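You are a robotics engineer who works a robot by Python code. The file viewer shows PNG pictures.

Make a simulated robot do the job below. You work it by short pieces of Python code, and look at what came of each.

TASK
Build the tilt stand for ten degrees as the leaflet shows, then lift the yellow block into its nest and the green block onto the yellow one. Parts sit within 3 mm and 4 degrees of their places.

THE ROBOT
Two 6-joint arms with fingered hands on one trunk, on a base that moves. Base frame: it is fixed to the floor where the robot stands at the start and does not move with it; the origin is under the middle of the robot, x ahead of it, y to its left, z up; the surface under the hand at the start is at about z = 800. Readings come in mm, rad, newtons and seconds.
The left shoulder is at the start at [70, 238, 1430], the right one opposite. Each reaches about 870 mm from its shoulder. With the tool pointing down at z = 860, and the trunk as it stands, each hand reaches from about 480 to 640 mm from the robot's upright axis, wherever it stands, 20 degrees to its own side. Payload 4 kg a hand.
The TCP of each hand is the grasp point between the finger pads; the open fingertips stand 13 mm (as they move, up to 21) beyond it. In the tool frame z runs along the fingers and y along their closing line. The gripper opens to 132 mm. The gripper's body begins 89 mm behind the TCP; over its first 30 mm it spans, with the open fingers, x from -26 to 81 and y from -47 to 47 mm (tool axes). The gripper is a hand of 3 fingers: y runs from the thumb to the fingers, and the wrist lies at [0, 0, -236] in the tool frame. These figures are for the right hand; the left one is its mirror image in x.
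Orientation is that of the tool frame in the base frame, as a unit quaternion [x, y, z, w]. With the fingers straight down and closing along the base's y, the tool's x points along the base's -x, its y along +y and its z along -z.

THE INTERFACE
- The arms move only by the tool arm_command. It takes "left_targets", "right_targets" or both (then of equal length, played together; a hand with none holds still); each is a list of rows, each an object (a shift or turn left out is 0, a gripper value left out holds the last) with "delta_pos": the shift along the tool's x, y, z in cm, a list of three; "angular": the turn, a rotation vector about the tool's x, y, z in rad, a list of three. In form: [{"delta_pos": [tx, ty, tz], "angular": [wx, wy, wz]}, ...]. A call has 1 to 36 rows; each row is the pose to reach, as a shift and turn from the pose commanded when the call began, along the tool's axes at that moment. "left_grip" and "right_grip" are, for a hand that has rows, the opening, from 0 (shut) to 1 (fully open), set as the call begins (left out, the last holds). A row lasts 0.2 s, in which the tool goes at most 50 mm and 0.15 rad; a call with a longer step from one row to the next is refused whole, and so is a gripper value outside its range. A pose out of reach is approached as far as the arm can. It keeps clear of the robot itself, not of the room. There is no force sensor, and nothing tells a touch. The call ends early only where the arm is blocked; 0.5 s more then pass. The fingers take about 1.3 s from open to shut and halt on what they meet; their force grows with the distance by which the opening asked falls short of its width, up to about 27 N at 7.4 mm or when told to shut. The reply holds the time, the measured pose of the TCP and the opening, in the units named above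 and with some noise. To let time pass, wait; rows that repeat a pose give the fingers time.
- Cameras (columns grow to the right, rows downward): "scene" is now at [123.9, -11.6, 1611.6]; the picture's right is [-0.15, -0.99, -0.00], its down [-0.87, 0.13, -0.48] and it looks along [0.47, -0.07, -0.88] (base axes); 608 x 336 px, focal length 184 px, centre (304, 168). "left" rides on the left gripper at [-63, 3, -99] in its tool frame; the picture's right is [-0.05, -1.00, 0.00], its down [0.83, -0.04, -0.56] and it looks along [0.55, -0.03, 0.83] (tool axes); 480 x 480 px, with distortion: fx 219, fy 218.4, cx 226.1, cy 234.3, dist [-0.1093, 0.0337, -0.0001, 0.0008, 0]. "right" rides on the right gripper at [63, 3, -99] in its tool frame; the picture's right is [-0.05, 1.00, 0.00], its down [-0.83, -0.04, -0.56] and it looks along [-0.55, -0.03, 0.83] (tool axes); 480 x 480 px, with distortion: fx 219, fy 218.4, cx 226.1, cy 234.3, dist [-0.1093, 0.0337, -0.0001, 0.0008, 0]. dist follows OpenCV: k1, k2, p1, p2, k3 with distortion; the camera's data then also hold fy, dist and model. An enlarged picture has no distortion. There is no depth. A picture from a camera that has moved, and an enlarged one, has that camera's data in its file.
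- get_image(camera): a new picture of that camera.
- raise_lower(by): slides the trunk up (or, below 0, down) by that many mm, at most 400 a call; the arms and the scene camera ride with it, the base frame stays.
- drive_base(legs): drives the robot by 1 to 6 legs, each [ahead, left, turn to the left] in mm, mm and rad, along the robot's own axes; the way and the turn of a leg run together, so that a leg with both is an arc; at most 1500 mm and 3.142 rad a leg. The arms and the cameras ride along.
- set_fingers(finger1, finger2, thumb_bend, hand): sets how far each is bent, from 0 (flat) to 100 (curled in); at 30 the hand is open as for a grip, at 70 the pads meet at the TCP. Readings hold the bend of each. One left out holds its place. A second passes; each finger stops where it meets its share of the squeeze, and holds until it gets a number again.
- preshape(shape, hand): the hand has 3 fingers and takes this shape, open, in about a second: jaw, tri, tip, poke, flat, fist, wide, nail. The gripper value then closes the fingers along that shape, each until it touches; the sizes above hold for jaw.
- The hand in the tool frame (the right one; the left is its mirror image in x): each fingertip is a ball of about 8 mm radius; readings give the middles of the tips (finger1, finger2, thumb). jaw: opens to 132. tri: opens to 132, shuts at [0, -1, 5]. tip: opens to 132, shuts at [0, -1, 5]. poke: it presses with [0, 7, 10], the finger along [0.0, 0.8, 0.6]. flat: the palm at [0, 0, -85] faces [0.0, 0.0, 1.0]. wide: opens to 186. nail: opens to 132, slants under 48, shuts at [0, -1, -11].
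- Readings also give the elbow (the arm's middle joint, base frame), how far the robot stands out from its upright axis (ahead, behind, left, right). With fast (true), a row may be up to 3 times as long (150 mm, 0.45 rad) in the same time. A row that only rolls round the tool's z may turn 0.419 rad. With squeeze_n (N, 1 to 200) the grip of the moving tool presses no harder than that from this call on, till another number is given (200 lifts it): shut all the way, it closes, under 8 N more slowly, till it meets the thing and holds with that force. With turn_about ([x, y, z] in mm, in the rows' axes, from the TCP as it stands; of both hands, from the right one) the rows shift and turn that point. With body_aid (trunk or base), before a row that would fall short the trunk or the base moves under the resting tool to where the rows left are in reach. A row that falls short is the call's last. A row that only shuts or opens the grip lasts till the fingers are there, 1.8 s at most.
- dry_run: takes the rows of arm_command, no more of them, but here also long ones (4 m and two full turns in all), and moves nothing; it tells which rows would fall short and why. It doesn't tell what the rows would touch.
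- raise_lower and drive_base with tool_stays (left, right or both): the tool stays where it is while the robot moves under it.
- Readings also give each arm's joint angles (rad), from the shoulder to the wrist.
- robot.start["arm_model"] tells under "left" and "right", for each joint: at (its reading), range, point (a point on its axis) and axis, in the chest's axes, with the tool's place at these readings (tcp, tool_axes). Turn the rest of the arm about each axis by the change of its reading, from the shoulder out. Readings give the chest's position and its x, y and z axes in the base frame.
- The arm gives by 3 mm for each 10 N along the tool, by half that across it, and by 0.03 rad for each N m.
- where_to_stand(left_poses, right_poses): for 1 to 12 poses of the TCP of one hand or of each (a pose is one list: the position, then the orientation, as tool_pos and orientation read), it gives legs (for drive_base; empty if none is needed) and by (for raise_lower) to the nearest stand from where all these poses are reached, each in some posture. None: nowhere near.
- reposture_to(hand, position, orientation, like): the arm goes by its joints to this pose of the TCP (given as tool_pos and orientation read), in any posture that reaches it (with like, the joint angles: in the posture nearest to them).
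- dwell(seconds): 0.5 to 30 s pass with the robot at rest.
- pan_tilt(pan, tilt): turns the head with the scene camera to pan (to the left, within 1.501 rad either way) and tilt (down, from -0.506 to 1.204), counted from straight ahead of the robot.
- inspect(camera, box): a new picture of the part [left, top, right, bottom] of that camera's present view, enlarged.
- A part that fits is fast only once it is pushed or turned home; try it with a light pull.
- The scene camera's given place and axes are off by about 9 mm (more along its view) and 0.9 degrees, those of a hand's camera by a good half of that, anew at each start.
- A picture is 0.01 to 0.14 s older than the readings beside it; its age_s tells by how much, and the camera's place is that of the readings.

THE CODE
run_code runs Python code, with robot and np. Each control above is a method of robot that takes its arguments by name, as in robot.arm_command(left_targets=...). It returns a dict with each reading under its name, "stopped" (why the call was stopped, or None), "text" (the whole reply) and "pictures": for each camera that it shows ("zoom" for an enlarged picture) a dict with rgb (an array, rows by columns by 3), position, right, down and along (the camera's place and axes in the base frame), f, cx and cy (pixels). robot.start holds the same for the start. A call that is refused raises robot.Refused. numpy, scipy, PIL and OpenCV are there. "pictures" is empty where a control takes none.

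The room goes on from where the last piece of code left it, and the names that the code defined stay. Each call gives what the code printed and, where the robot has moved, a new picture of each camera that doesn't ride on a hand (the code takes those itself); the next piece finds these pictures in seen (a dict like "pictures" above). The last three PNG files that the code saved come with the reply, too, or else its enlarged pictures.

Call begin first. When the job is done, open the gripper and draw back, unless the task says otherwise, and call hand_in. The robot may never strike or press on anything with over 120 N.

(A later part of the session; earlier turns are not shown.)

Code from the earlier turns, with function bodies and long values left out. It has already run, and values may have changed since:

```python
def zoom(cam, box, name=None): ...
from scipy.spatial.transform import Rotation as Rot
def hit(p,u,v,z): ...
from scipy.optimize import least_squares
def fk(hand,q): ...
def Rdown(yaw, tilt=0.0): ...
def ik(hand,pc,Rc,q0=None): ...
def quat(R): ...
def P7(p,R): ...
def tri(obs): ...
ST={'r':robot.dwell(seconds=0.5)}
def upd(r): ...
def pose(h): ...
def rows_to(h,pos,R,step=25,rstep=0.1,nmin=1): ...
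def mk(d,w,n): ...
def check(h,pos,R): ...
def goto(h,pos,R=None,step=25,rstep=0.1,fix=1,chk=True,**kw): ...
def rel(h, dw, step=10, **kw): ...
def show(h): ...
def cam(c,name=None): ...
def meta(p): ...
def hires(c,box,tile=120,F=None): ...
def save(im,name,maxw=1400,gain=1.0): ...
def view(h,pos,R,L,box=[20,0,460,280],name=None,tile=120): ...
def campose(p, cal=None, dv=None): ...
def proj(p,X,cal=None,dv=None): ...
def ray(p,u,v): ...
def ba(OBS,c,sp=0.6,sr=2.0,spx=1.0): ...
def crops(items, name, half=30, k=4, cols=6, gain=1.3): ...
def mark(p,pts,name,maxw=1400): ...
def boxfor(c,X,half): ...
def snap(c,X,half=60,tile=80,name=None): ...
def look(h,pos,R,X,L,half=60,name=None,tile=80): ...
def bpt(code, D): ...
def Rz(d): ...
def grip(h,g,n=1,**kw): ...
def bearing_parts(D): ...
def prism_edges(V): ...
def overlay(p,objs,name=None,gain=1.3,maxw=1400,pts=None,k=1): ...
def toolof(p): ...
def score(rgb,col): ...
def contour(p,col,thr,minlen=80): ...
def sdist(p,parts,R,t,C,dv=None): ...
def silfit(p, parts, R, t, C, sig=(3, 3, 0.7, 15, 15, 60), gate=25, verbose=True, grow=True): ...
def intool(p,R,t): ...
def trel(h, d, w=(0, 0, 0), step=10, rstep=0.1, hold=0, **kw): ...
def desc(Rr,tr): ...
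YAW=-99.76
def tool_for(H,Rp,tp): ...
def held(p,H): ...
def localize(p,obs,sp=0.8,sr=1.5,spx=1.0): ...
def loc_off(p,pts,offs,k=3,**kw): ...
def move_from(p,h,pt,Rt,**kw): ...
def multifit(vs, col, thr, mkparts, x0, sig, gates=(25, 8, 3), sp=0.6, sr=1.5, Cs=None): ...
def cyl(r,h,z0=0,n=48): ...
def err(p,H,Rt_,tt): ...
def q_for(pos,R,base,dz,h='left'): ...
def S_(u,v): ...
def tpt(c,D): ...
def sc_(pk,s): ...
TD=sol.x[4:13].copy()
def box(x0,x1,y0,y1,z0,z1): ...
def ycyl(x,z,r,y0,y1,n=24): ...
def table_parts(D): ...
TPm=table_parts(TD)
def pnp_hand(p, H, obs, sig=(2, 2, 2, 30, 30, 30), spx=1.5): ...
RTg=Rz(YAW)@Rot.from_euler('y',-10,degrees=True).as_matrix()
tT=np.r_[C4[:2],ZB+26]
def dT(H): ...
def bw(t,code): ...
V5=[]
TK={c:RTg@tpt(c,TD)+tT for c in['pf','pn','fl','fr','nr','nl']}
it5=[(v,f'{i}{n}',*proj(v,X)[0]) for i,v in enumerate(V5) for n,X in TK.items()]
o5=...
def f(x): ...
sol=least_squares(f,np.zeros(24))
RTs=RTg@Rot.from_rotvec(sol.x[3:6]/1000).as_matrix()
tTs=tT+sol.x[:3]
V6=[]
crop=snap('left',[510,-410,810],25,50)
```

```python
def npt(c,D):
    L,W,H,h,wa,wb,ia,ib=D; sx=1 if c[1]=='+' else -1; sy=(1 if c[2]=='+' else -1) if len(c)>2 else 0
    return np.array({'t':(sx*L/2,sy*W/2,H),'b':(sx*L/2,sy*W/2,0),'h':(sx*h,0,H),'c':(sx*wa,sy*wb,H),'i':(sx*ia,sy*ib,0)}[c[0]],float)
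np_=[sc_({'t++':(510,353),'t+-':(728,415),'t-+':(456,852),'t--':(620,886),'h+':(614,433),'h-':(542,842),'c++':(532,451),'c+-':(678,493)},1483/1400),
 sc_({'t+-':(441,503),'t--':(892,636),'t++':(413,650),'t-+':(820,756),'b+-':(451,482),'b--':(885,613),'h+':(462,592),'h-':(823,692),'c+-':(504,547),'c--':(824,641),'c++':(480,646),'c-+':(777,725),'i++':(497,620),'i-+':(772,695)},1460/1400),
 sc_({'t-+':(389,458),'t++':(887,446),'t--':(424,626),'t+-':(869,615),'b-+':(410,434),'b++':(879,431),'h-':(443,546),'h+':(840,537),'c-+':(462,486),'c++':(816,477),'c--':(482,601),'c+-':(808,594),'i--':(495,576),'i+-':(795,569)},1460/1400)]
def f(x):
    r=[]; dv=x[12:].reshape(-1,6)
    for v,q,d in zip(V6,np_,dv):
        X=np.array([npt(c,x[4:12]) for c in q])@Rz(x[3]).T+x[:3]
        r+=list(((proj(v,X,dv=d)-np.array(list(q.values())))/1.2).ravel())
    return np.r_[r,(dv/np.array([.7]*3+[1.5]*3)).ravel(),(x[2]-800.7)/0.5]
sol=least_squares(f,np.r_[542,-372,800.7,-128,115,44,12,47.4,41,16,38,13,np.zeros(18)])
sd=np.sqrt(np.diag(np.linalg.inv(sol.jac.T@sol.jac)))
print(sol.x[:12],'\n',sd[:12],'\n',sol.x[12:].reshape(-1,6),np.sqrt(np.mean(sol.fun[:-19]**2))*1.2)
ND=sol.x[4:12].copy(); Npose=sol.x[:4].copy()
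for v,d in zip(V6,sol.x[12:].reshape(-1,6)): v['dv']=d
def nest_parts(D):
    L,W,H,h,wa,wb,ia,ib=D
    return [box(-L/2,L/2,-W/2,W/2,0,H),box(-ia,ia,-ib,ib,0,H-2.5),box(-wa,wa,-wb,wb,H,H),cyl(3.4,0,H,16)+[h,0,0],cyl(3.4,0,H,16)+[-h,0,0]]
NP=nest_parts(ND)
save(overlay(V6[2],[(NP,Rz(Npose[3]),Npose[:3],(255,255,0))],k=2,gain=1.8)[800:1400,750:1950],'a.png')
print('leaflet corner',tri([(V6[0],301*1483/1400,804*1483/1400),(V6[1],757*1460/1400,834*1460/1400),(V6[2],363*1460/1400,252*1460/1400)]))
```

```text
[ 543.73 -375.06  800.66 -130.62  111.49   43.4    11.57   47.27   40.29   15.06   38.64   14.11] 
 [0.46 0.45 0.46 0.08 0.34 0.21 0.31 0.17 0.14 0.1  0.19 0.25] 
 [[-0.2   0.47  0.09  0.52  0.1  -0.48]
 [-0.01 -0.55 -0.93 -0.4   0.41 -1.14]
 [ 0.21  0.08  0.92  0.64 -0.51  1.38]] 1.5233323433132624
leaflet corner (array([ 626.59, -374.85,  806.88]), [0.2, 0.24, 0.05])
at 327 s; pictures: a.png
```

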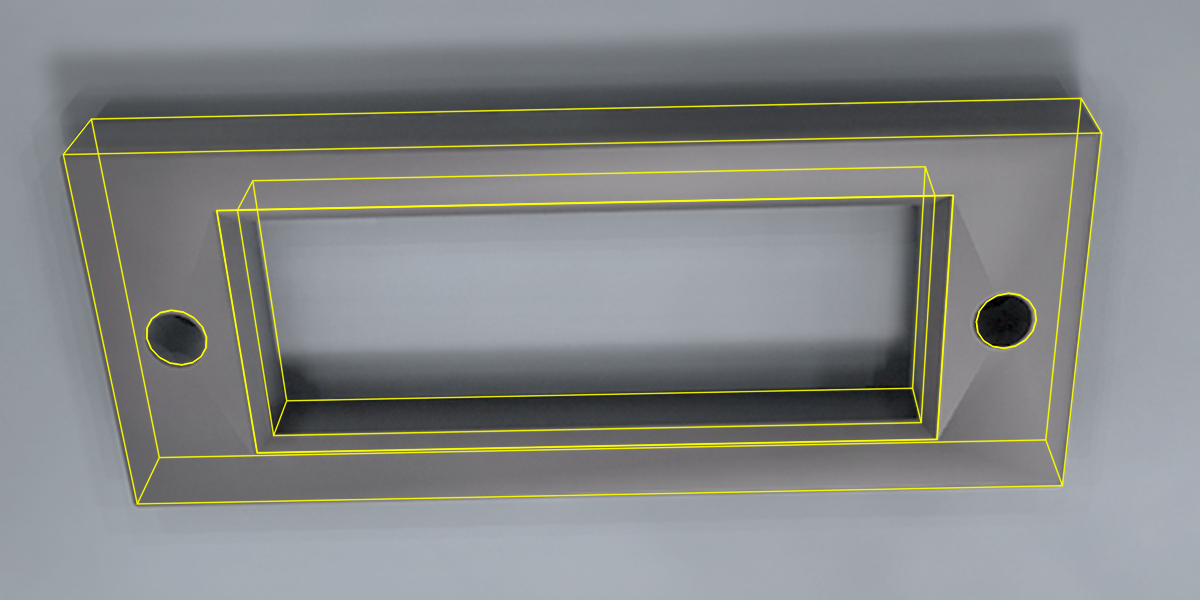

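```python
RN0=Rz(Npose[3]); Rg=Rdown(Npose[3])
goto('left',[Npose[0]-5,Npose[1],905],Rg,fix=0,step=20); grip('left',0.5)
gp=Npose[:3]+[0,0,13.8]+Rg[:,1]*1.8
goto('left',gp+[0,0,16],Rg,fix=0,step=12); upd(robot.dwell(seconds=0.5)); show('left')
NK=['t++','t+-','t-+','t--','h+','h-','c++','c+-']
def nshot(R,t,name='a.png',extra=[],pts=None,box=[130,30,330,330]):
    p=hires('left',box,100)
    if R is None: R,t=held(p,t)
    overlay(p,[(NP,R,t,(255,255,0))]+extra,name,gain=1.8,pts=pts,maxw=1200)
    K={c:R@npt(c,ND)+t for c in NK}
    crops([(p,n,*proj(p,X)[0]) for n,X in K.items()],'b.png',half=75,k=2,cols=4)
    return p,K
p,K=nshot(RN0,Npose[:3])
```

```text
left [ 545.  -376.2  832.3] rot xyz [  -0.16    0.2  -130.61] open 65.3 q [0.398, 0.054, 0.0, 1.038, 0.047, -1.435, -0.731] chest [14.7, -641.9, 1422.0]
at 335 s; pictures: scene, a.png, b.png
```

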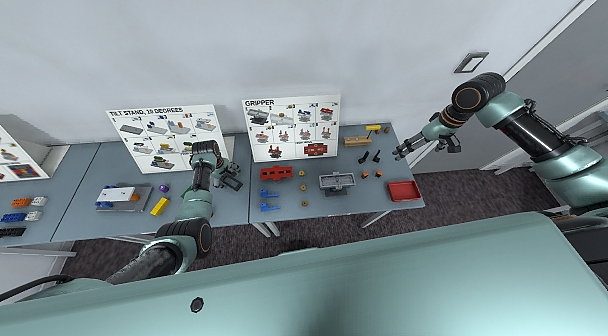

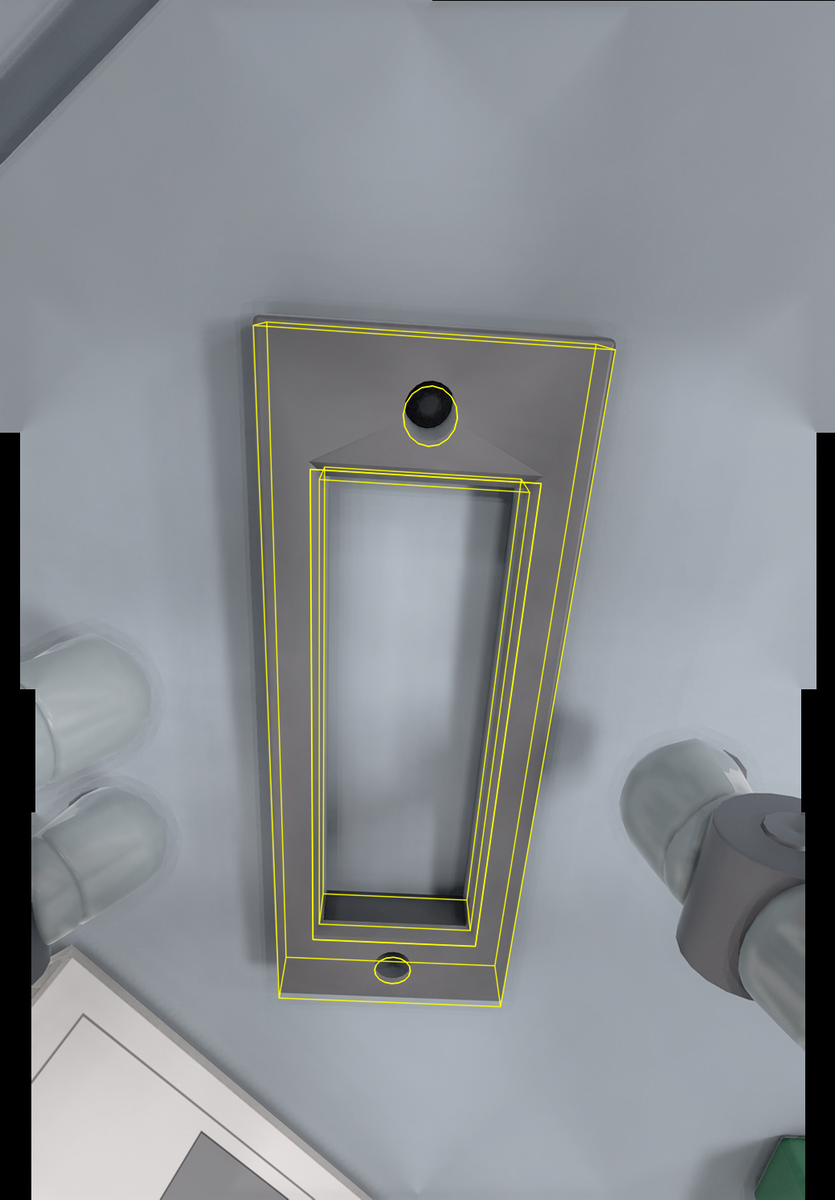

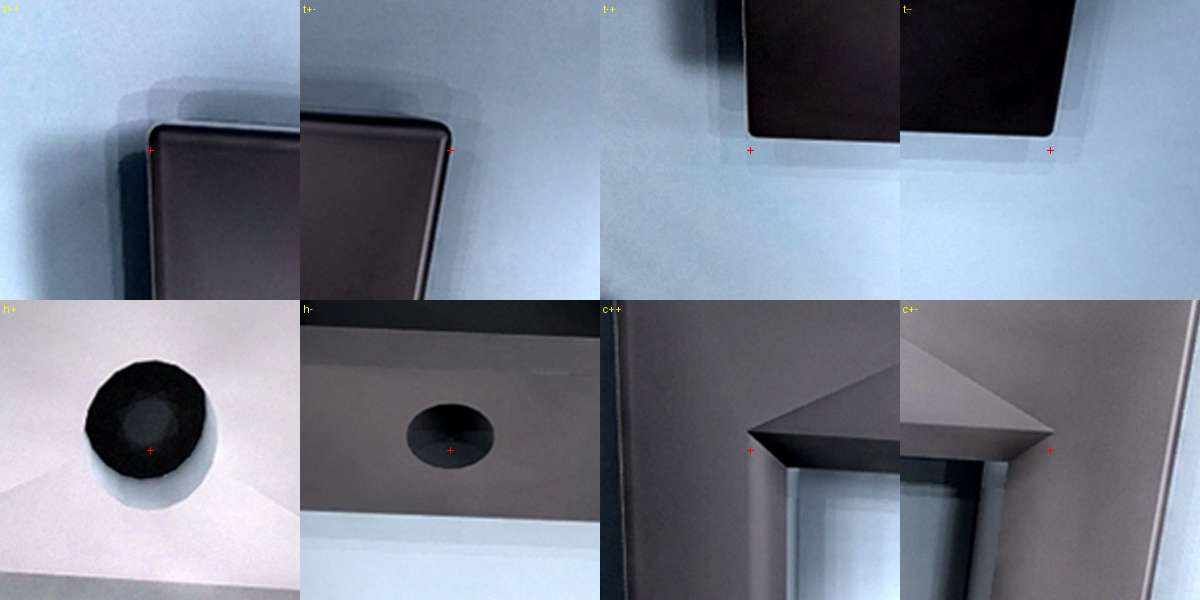

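```python
loc_off(p,K,{'t++':(-1,-20),'t+-':(2,-23),'t-+':(-1,-14),'t--':(4,-14),'h+':(1,-15),'h-':(0,-14),'c++':(-3,-19),'c+-':(4,-18)},k=2,spx=1.5,sp=1.0,sr=2)
move_from(p,'left',gp,Rg,step=4,hold=1); upd(robot.dwell(seconds=0.5)); show('left')
r=grip('left',0.0,squeeze_n=16); r=upd(robot.dwell(seconds=0.7)); print(r['left_opening'],r['left_fingertips']); show('left')
trel('left',[0,0,-12],step=3); r=upd(robot.dwell(seconds=1.5)); print(r['left_opening'],r['left_fingertips']); show('left')
HN=(Rg.T@RN0,Rg.T@(Npose[:3]-gp)); print(HN)
p,K=nshot(None,HN)
```

```text
dv [ 0.39  0.5   0.35  1.25 -1.09 -0.54] res [ 0.39 -0.25 -0.33  1.17  1.    0.76 -1.48  0.71 -0.21 -2.17  0.49  0.6   1.61  0.3  -1.49 -0.25]
 move [ 0.34 -1.15 16.96] [-0.19 -0.23  0.09]
left [ 545.4 -376.5  813.4] rot xyz [   0.31   -0.14 -130.46] open 65.6 q [0.419, 0.059, 0.0, 0.949, 0.063, -1.368, -0.742] chest [14.2, -642.0, 1422.0]
40.2 [[-12.3, 29.8, 5.1], [12.5, 28.5, 4.4], [0.3, -26.0, 4.0]]
left [ 545.7 -376.5  813.4] rot xyz [   0.31   -0.14 -130.46] open 40.2 q [0.419, 0.059, 0.0, 0.949, 0.061, -1.368, -0.74] chest [14.6, -642.1, 1422.0]
39.4 [[-11.8, 28.6, 4.9], [12.5, 28.5, 4.4], [0.3, -26.0, 4.0]]
left [ 544.9 -376.7  824.7] rot xyz [   0.01   -0.26 -130.56] open 39.4 q [0.407, 0.059, 0.0, 1.005, 0.059, -1.412, -0.737] chest [14.8, -641.8, 1422.0]
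(array([[-1., -0.,  0.],
       [ 0.,  1.,  0.],
       [ 0.,  0., -1.]]), array([ 0. , -1.8, 13.8]))
at 342 s; pictures: scene, a.png, b.png
```

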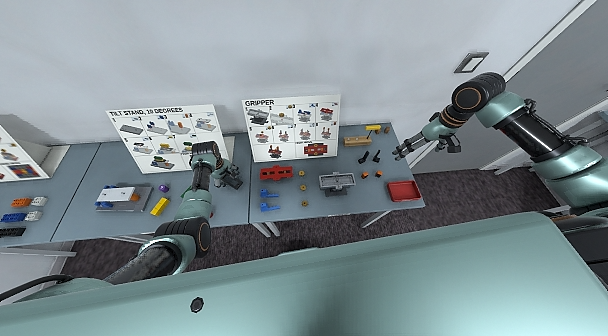

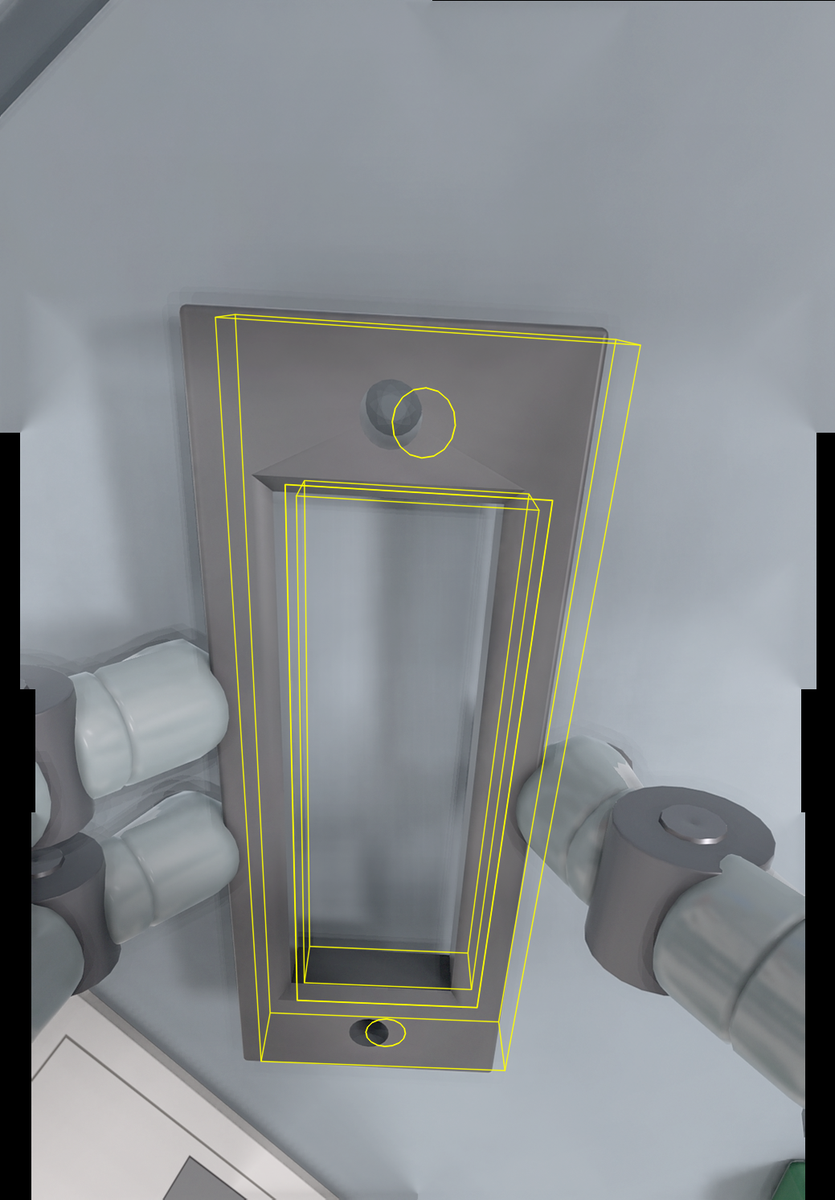

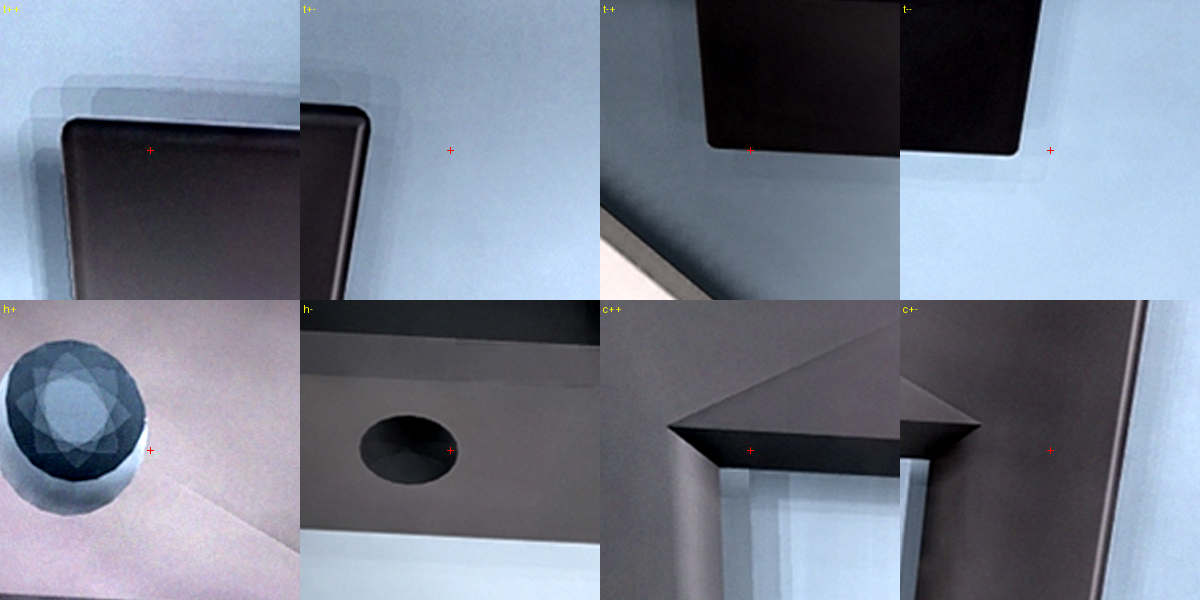

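```python
def nfit(p,K,H,offs,k=2): return pnp_hand(p,H,[(npt(c,ND),proj(p,K[c])[0]+np.array(o)/k) for c,o in offs.items()],sig=(3,4,2,60,30,30))
def dN(H): print(H[1],Rot.from_matrix(H[0]@np.diag([-1.,1,-1])).as_euler('xyz',degrees=True))
HN=nfit(p,K,HN,{'t++':(-88,-28),'t+-':(-79,-38),'t-+':(-42,-2),'t--':(-31,6),'h+':(-78,-22),'h-':(-41,0),'c++':(-83,-23),'c+-':(-67,-24)}); dN(HN)
trel('left',[0,0,-60],step=12)
goto('left',[500,-365,935],Rdown(YAW),fix=0,step=15,rstep=0.07); show('left')
upd(robot.drive_base(legs=[[38,445,0]])); print(ST['r']['robot x, y, heading']); show('left'); print(ST['r']['left_fingertips'])
PP={c:RTs@tpt(c,TD)+tTs for c in['pf','pn','fl','fr','nr','nl']}
tN=RTs@np.array([(TD[6]+TD[7])/2,0,TD[3]+0.4])+tTs; nz=RTs[:,2]; nx=RTs[:,0]; ny=RTs[:,1]
pt,Rt=tool_for(HN,RTs,tN+nz*22-nx*18); print(pt,Rot.from_matrix(Rt@Rdown(0).T).as_euler('xyz',degrees=True))
goto('left',pt+[0,0,20],Rt,fix=0,step=10,rstep=0.05); goto('left',pt,Rt,fix=0,step=8); upd(robot.dwell(seconds=0.5)); show('left')
p,K=nshot(None,HN,extra=[(TPm[:1],RTs,tTs,(0,255,0))],pts=[PP['pf'],PP['pn']],box=[130,10,330,330])
crops([(p,n,*proj(p,X)[0]) for n,X in PP.items()],'c.png',half=75,k=2,cols=3)
```

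```text
pnp [  0.84   2.89   0.77 -20.89   5.46   7.92] +- [0.07 0.1  0.17 8.22 3.06 1.23] res [-1.11  0.45  1.47  1.39  1.03  0.3  -1.38 -0.13 -1.04 -2.4   0.49  0.39  2.2   0.37 -1.57 -0.26]
[-0.84  1.09 13.03] [ 1.2   0.32 -0.45]
left [ 502.  -367.   936.4] rot xyz [  -0.09    0.07 -100.23] open 38.4 q [0.237, 0.113, 0.0, 1.59, 0.113, -1.826, -0.171] chest [14.5, -641.8, 1422.0]
[53.1, -205.0, -0.003]
left [538.8  69.2 936.5] rot xyz [ -0.03   0.32 -99.98] open 38.4 q [0.237, 0.112, 0.0, 1.592, 0.112, -1.826, -0.173] chest [52.9, -208.5, 1424.0]
[[-11.8, 28.6, 4.9], [12.5, 28.5, 4.4], [-0.4, -27.5, 4.7]]
[537.23 109.85 894.72] [   1.26  -10.35 -100.11]
left [537.3 108.6 894.8] rot xyz [   1.36  -10.56 -100.23] open 38.4 q [0.234, 0.3, 0.0, 1.401, 0.48, -1.658, -0.209] chest [54.1, -203.7, 1423.4]
at 351 s; pictures: scene, a.png, b.png, c.png
```

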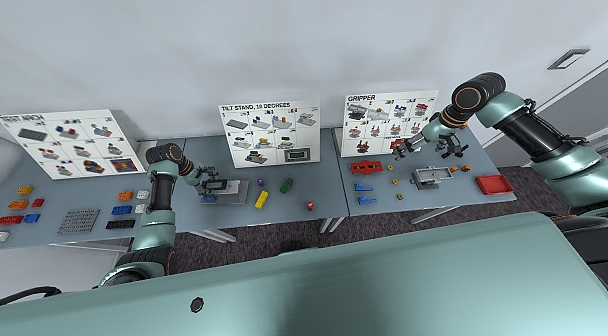

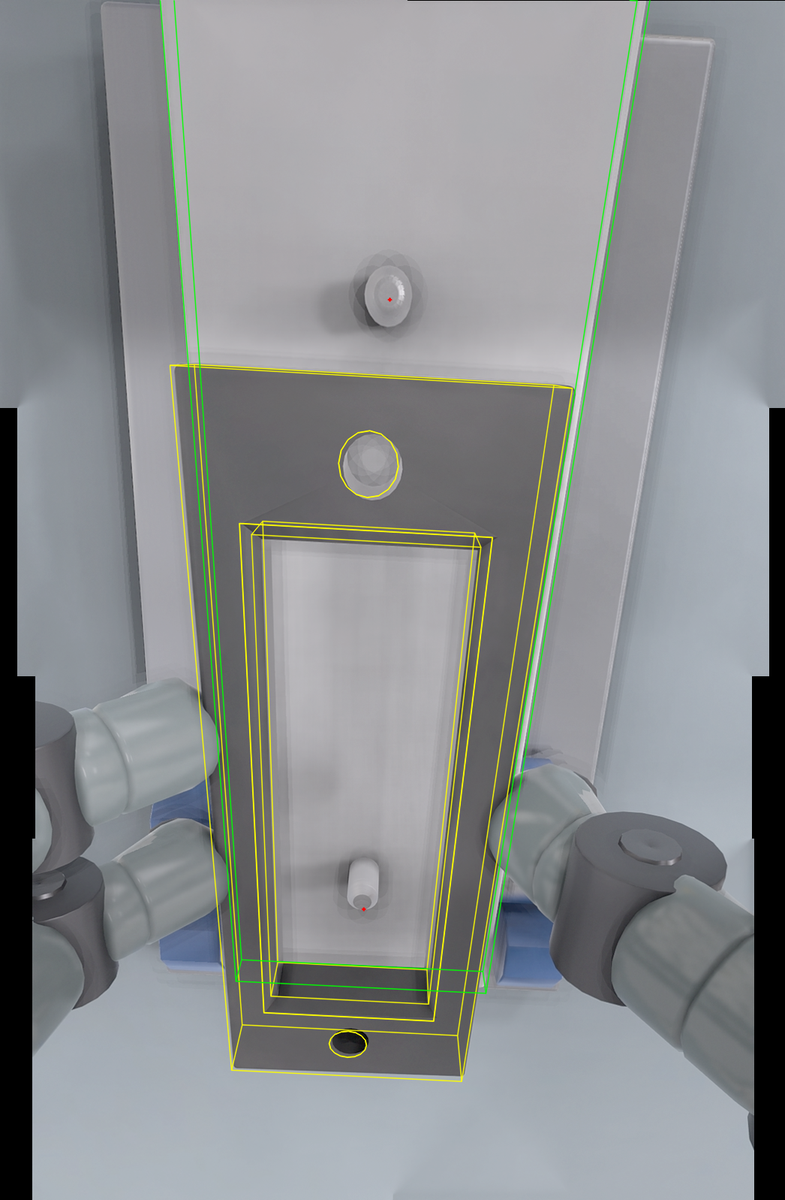

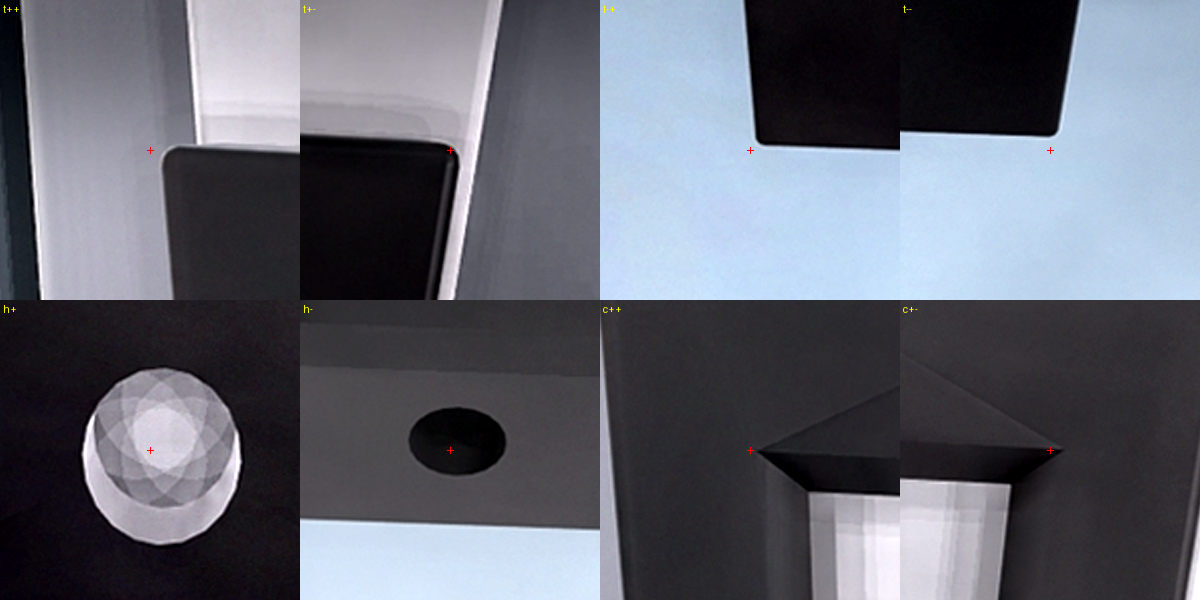

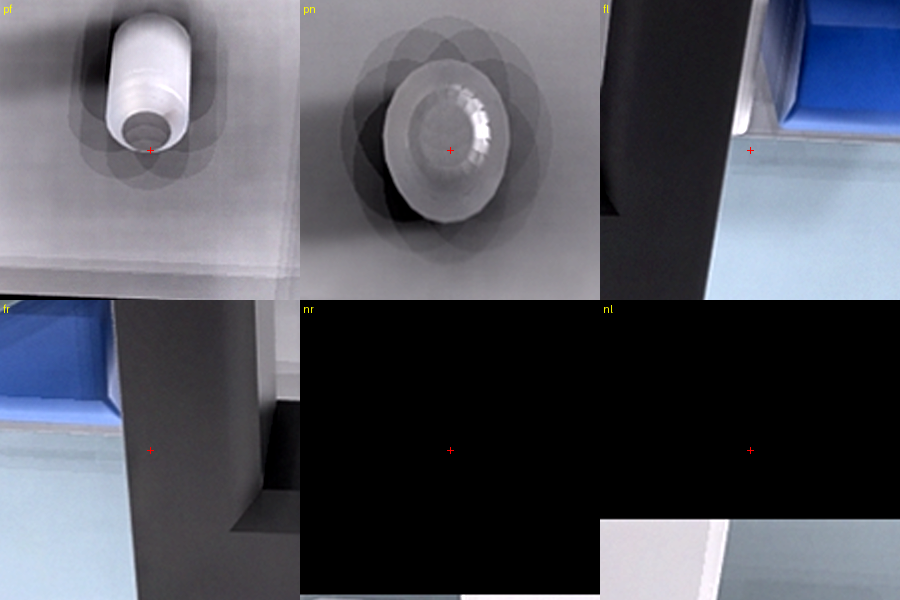

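```python
HN=nfit(p,K,HN,{'t++':(11,0),'t+-':(10,-3),'t-+':(7,-6),'t--':(8,-14),'h+':(12,6),'h-':(7,-9),'c++':(7,1),'c+-':(14,-1)}); dN(HN)
loc_off(p,PP,dict(pf=(-4,-19),pn=(-4,-17),fl=(-4,-15)),k=2)
def errN(p,H,tt):
    Rp,tp=held(p,H); print(' err in plate axes',RTs.T@(tp-tt),Rot.from_matrix(RTs.T@Rp).as_euler('xyz',degrees=True)); return RTs.T@(tp-tt)
errN(p,HN,tN)
move_from(p,'left',*tool_for(HN,RTs,tN+nz*14.5),step=4,hold=1); upd(robot.dwell(seconds=0.5)); show('left')
p,K=nshot(None,HN,extra=[(TPm[:1],RTs,tTs,(0,255,0))],pts=[PP['pf'],PP['pn']],box=[130,10,330,330]); errN(p,HN,tN)
crops([(p,n,*proj(p,X)[0]) for n,X in PP.items()],'c.png',half=75,k=2,cols=3)
```

```text
pnp [  0.14  -0.32  -0.31  16.27 -10.13   0.22] +- [0.07 0.1  0.18 8.22 3.03 1.22] res [-1.1   0.26  0.96  1.47  0.86  0.18 -0.97  0.14 -0.15 -2.67  0.59  0.2   1.53  0.35 -1.53  0.21]
[-0.98  0.76 13.33] [ 0.26 -0.26 -0.47]
 dv [-0.11  0.87  0.98  0.47  0.03  0.55] res [ 0.36  0.71 -0.18 -0.13 -0.04 -0.3 ]
 err in plate axes [-16.81   0.88  20.38] [ 0.94 -0.84 -0.1 ]
 move [-16.95  -0.62   6.01] [ 0.95  0.84 -0.08]
left [532.6  89.8 889.2] rot xyz [   0.27   -9.5  -100.12] open 38.4 q [0.227, 0.244, 0.0, 1.421, 0.403, -1.679, -0.195] chest [54.2, -203.8, 1423.4]
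 err in plate axes [ 0.3   0.16 14.44] [-0.05  0.27 -0.08]
at 353 s; pictures: scene, a.png, b.png, c.png
```

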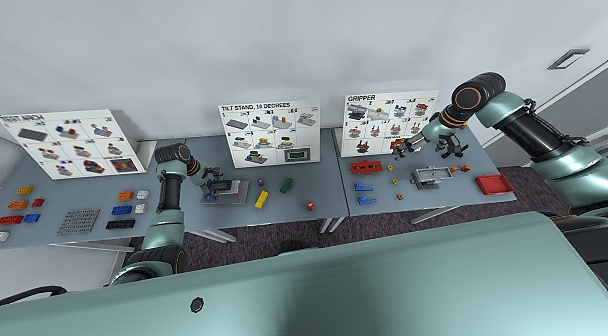

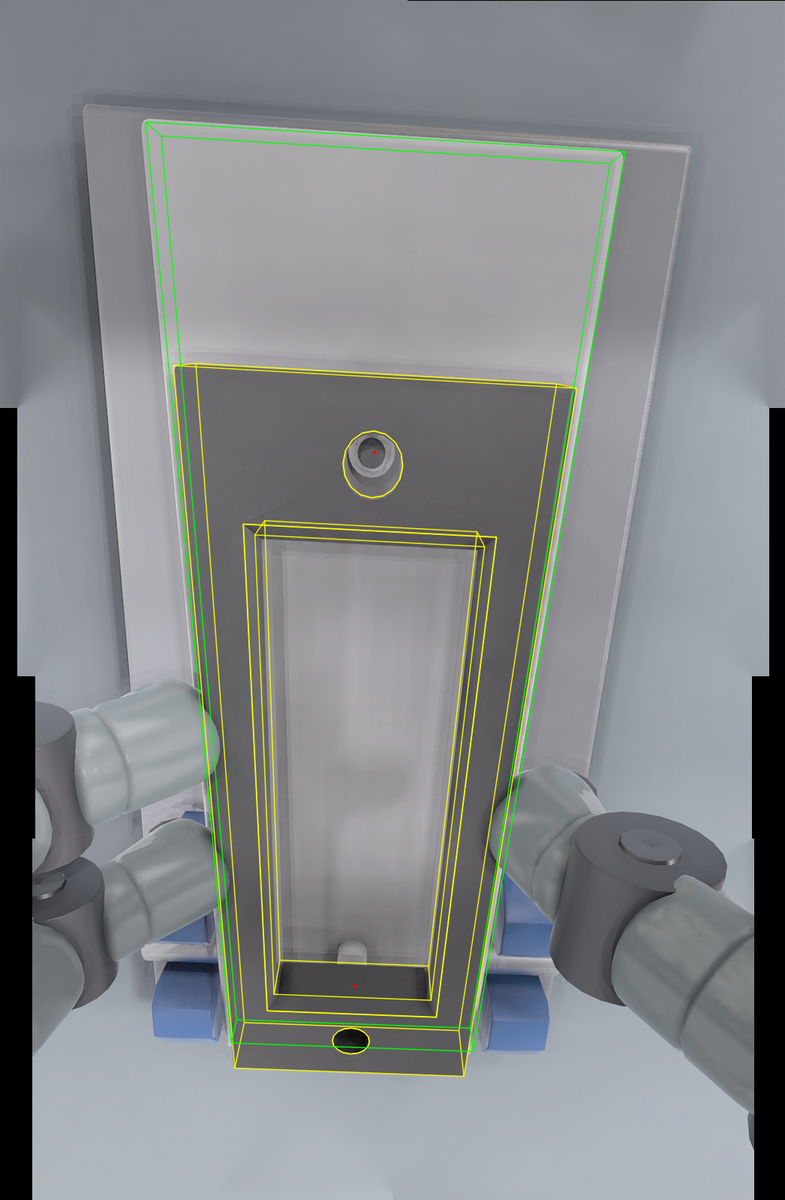

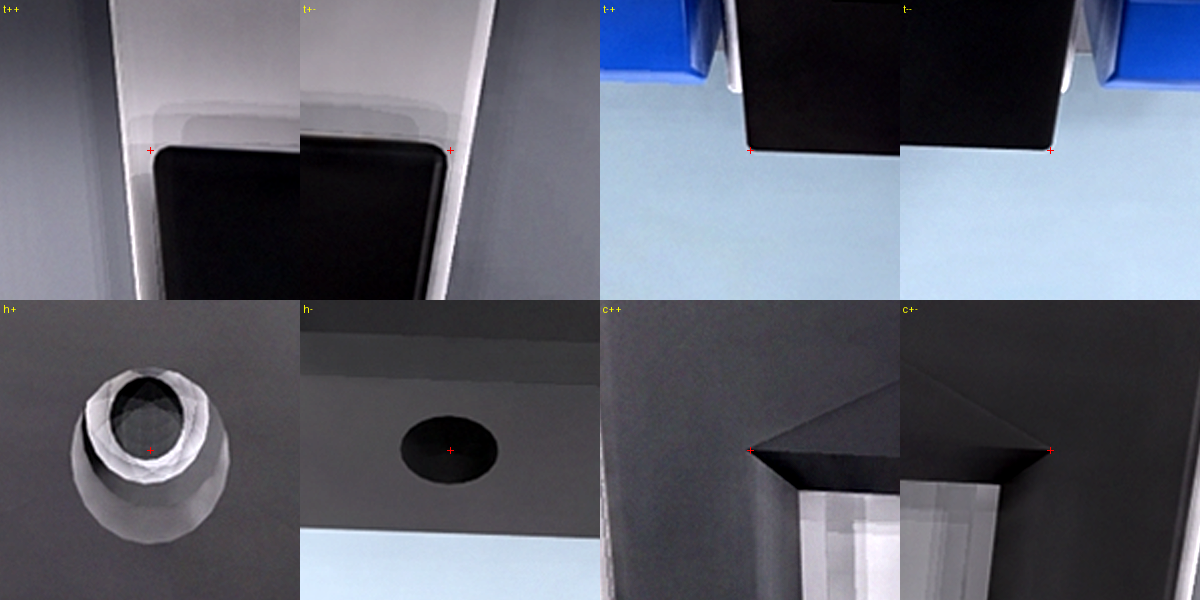

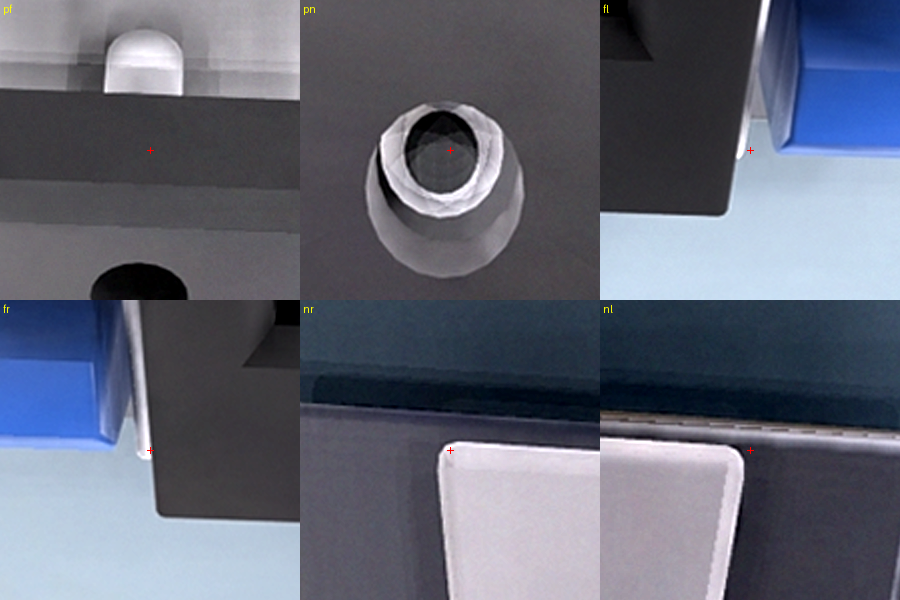

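```python
loc_off(p,PP,dict(pn=(-9,2),fl=(-7,8),fr=(-12,8),nr=(-12,-6),nl=(-5,-1)),k=2,spx=1.5)
e=errN(p,HN,tN)
rel('left',-e[0]*nx-e[1]*ny-nz*0.7,step=1)
rel('left',-nz*8,step=1.3); r=upd(robot.dwell(seconds=0.5)); show('left'); print(r['left_fingertips'])
p,K=nshot(None,HN,extra=[(TPm[:1],RTs,tTs,(0,255,0))],pts=[PP['pf'],PP['pn']],box=[130,10,330,330]); errN(p,HN,tN)
```

```text
dv [-0.4  -0.02 -0.74 -0.52  0.66  1.6 ] res [-0.15  0.01  0.22 -0.19  1.45 -0.51 -0.69  0.47  0.11 -0.24]
 err in plate axes [ 0.34 -0.37 13.65] [-0.06  0.23  0.01]
left [534.   88.9 880.8] rot xyz [   0.27   -9.5  -100.12] open 38.4 q [0.23, 0.236, 0.0, 1.389, 0.394, -1.655, -0.204] chest [54.1, -203.8, 1423.4]
[[-11.8, 28.6, 4.9], [12.5, 28.5, 4.4], [-0.4, -27.5, 4.7]]
 err in plate axes [-0.02  0.48  5.27] [-0.1   0.3   0.01]
at 356 s; pictures: scene, a.png, b.png
```

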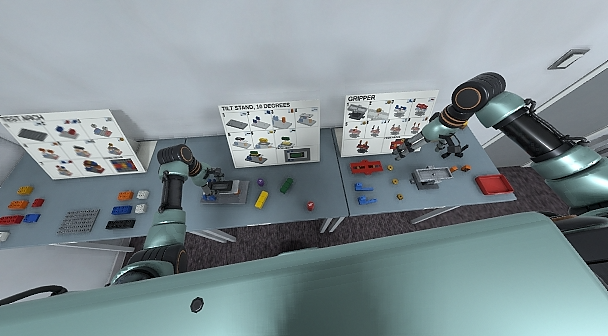

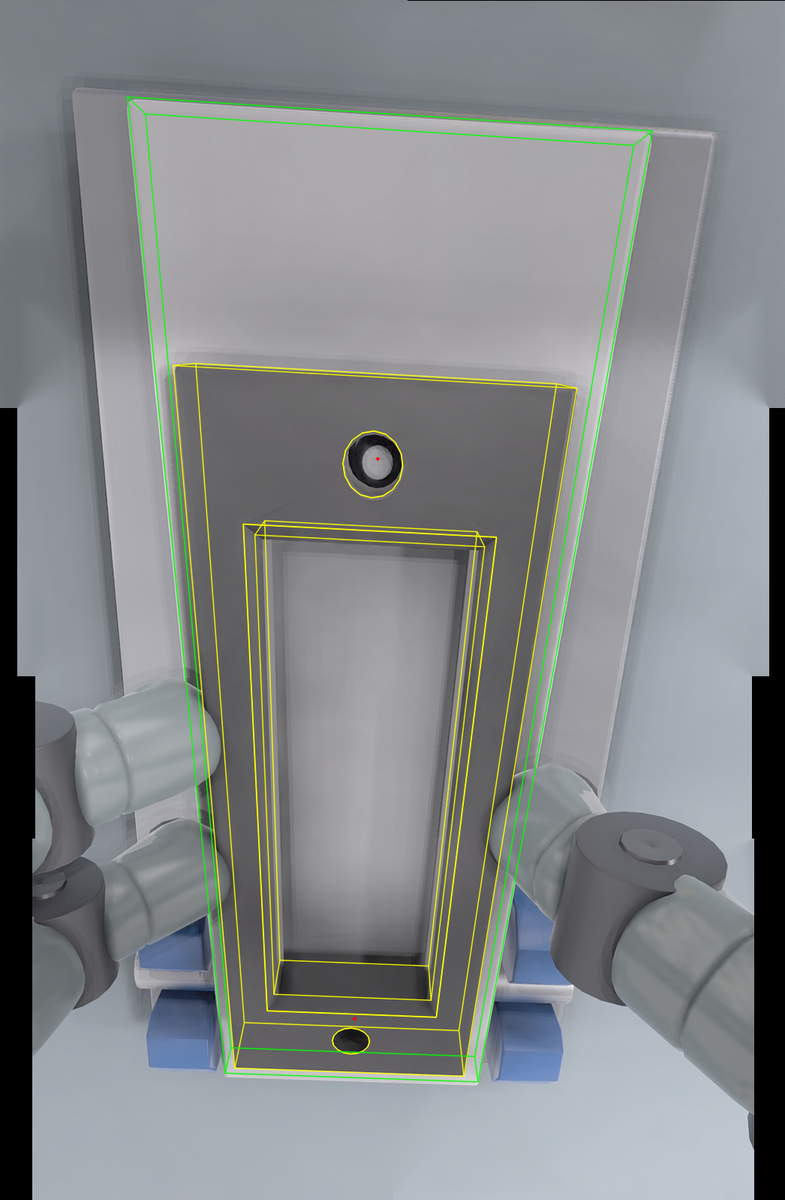

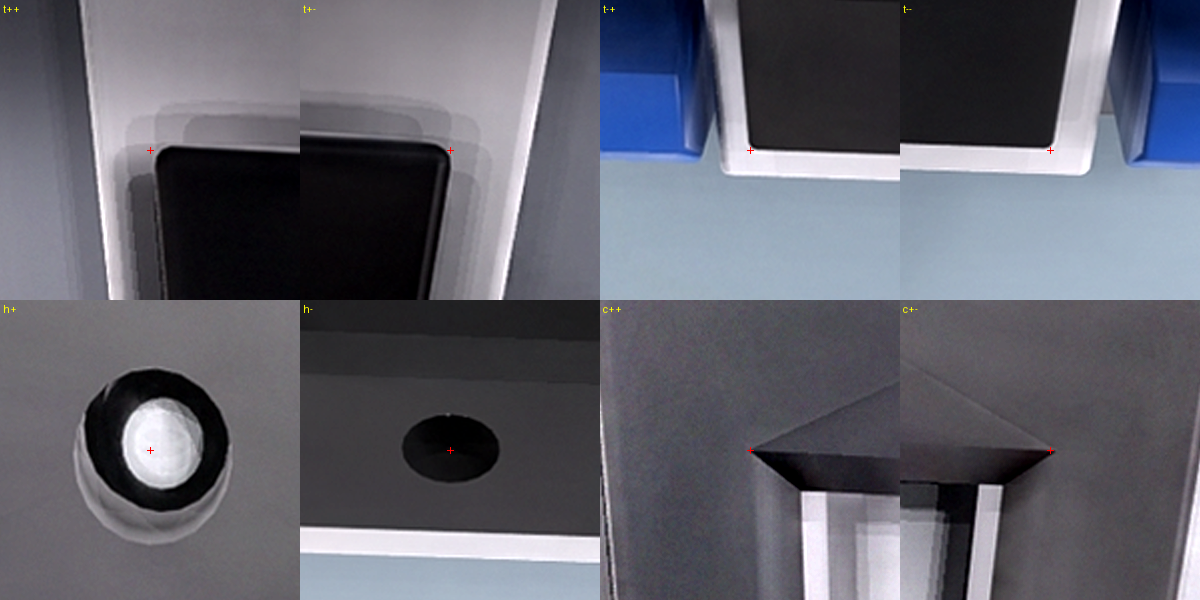

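```python
rel('left',-nz*6-ny*0.3,step=1.2); r=upd(robot.dwell(seconds=0.5)); show('left'); print(r['left_fingertips'])
p,K=nshot(None,HN,extra=[(TPm[:1],RTs,tTs,(0,255,0))],pts=[PP['pf'],PP['pn']],box=[130,10,330,330]); errN(p,HN,tN)
```

```text
left [533.8  88.1 877.2] rot xyz [   0.27   -9.5  -100.12] open 38.4 q [0.229, 0.232, 0.0, 1.381, 0.391, -1.642, -0.208] chest [54.1, -203.9, 1423.4]
[[-11.8, 28.6, 4.9], [12.5, 28.5, 4.4], [-0.4, -27.5, 4.7]]
 err in plate axes [-0.54 -0.13  1.22] [0.04 0.32 0.04]
at 358 s; pictures: scene, a.png, b.png
```

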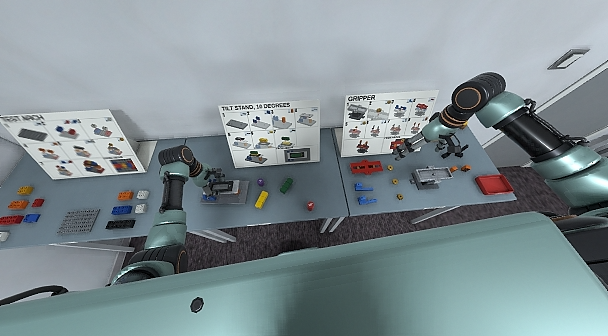

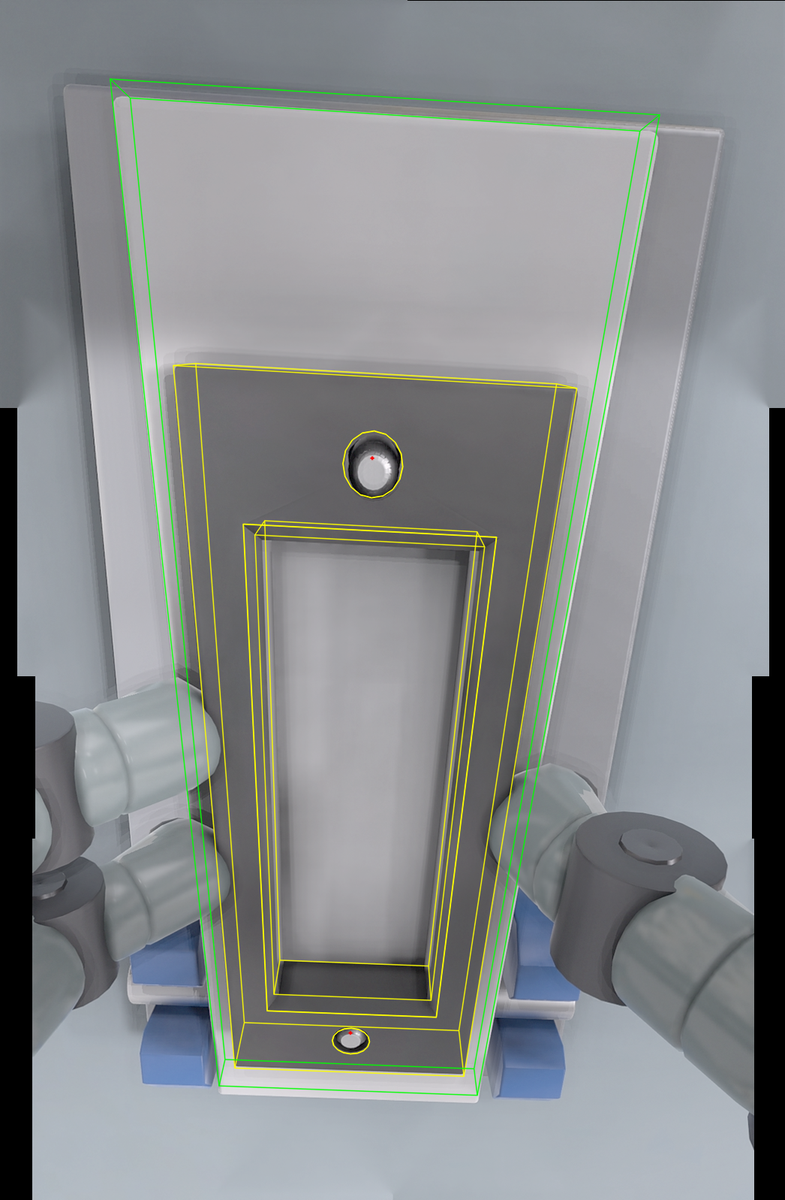

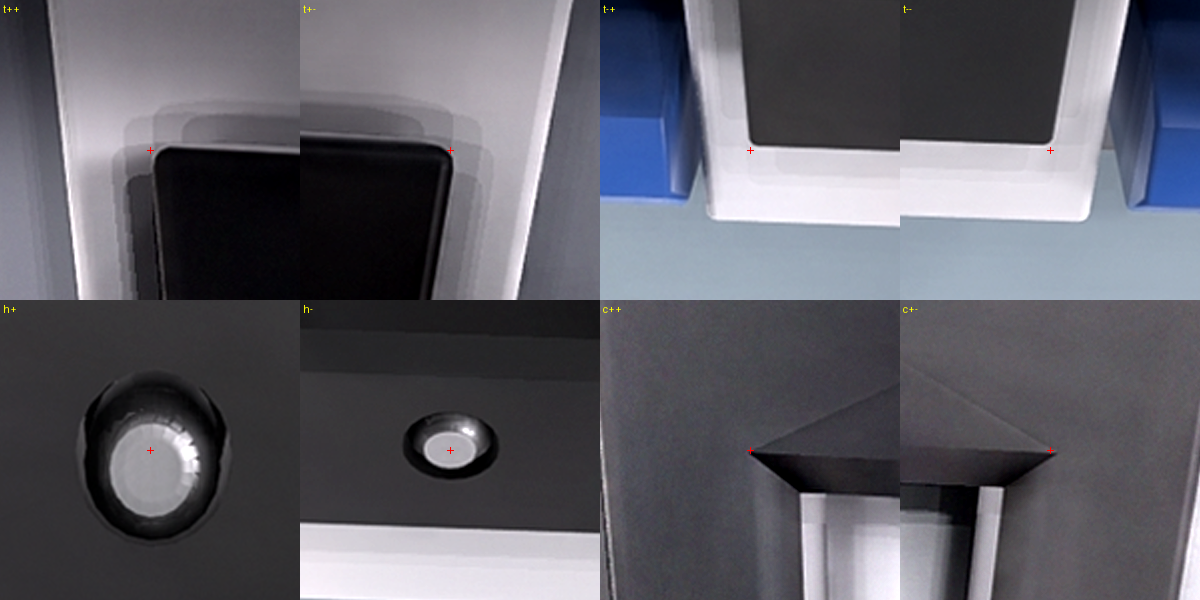

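```python
rel('left',nz*1.5,step=1)
r=grip('left',0.47,n=4); print(r['left_opening'])
rel('left',nz*50,step=8); show('left'); grip('left',1.0)
p,K=nshot(RTs,tN,extra=[(TPm[:1],RTs,tTs,(0,255,0))],pts=[PP['pf'],PP['pn']],box=[130,10,330,330]); pNs=p; KNs=K
crops([(p,n,*proj(p,X)[0]) for n,X in PP.items()],'c.png',half=75,k=2,cols=3)
```

```text
61.2
left [534.9  96.9 926.4] rot xyz [   0.27   -9.5  -100.12] open 61.2 q [0.237, 0.283, 0.0, 1.513, 0.447, -1.775, -0.157] chest [54.1, -203.7, 1423.4]
at 364 s; pictures: scene, a.png, b.png, c.png
```

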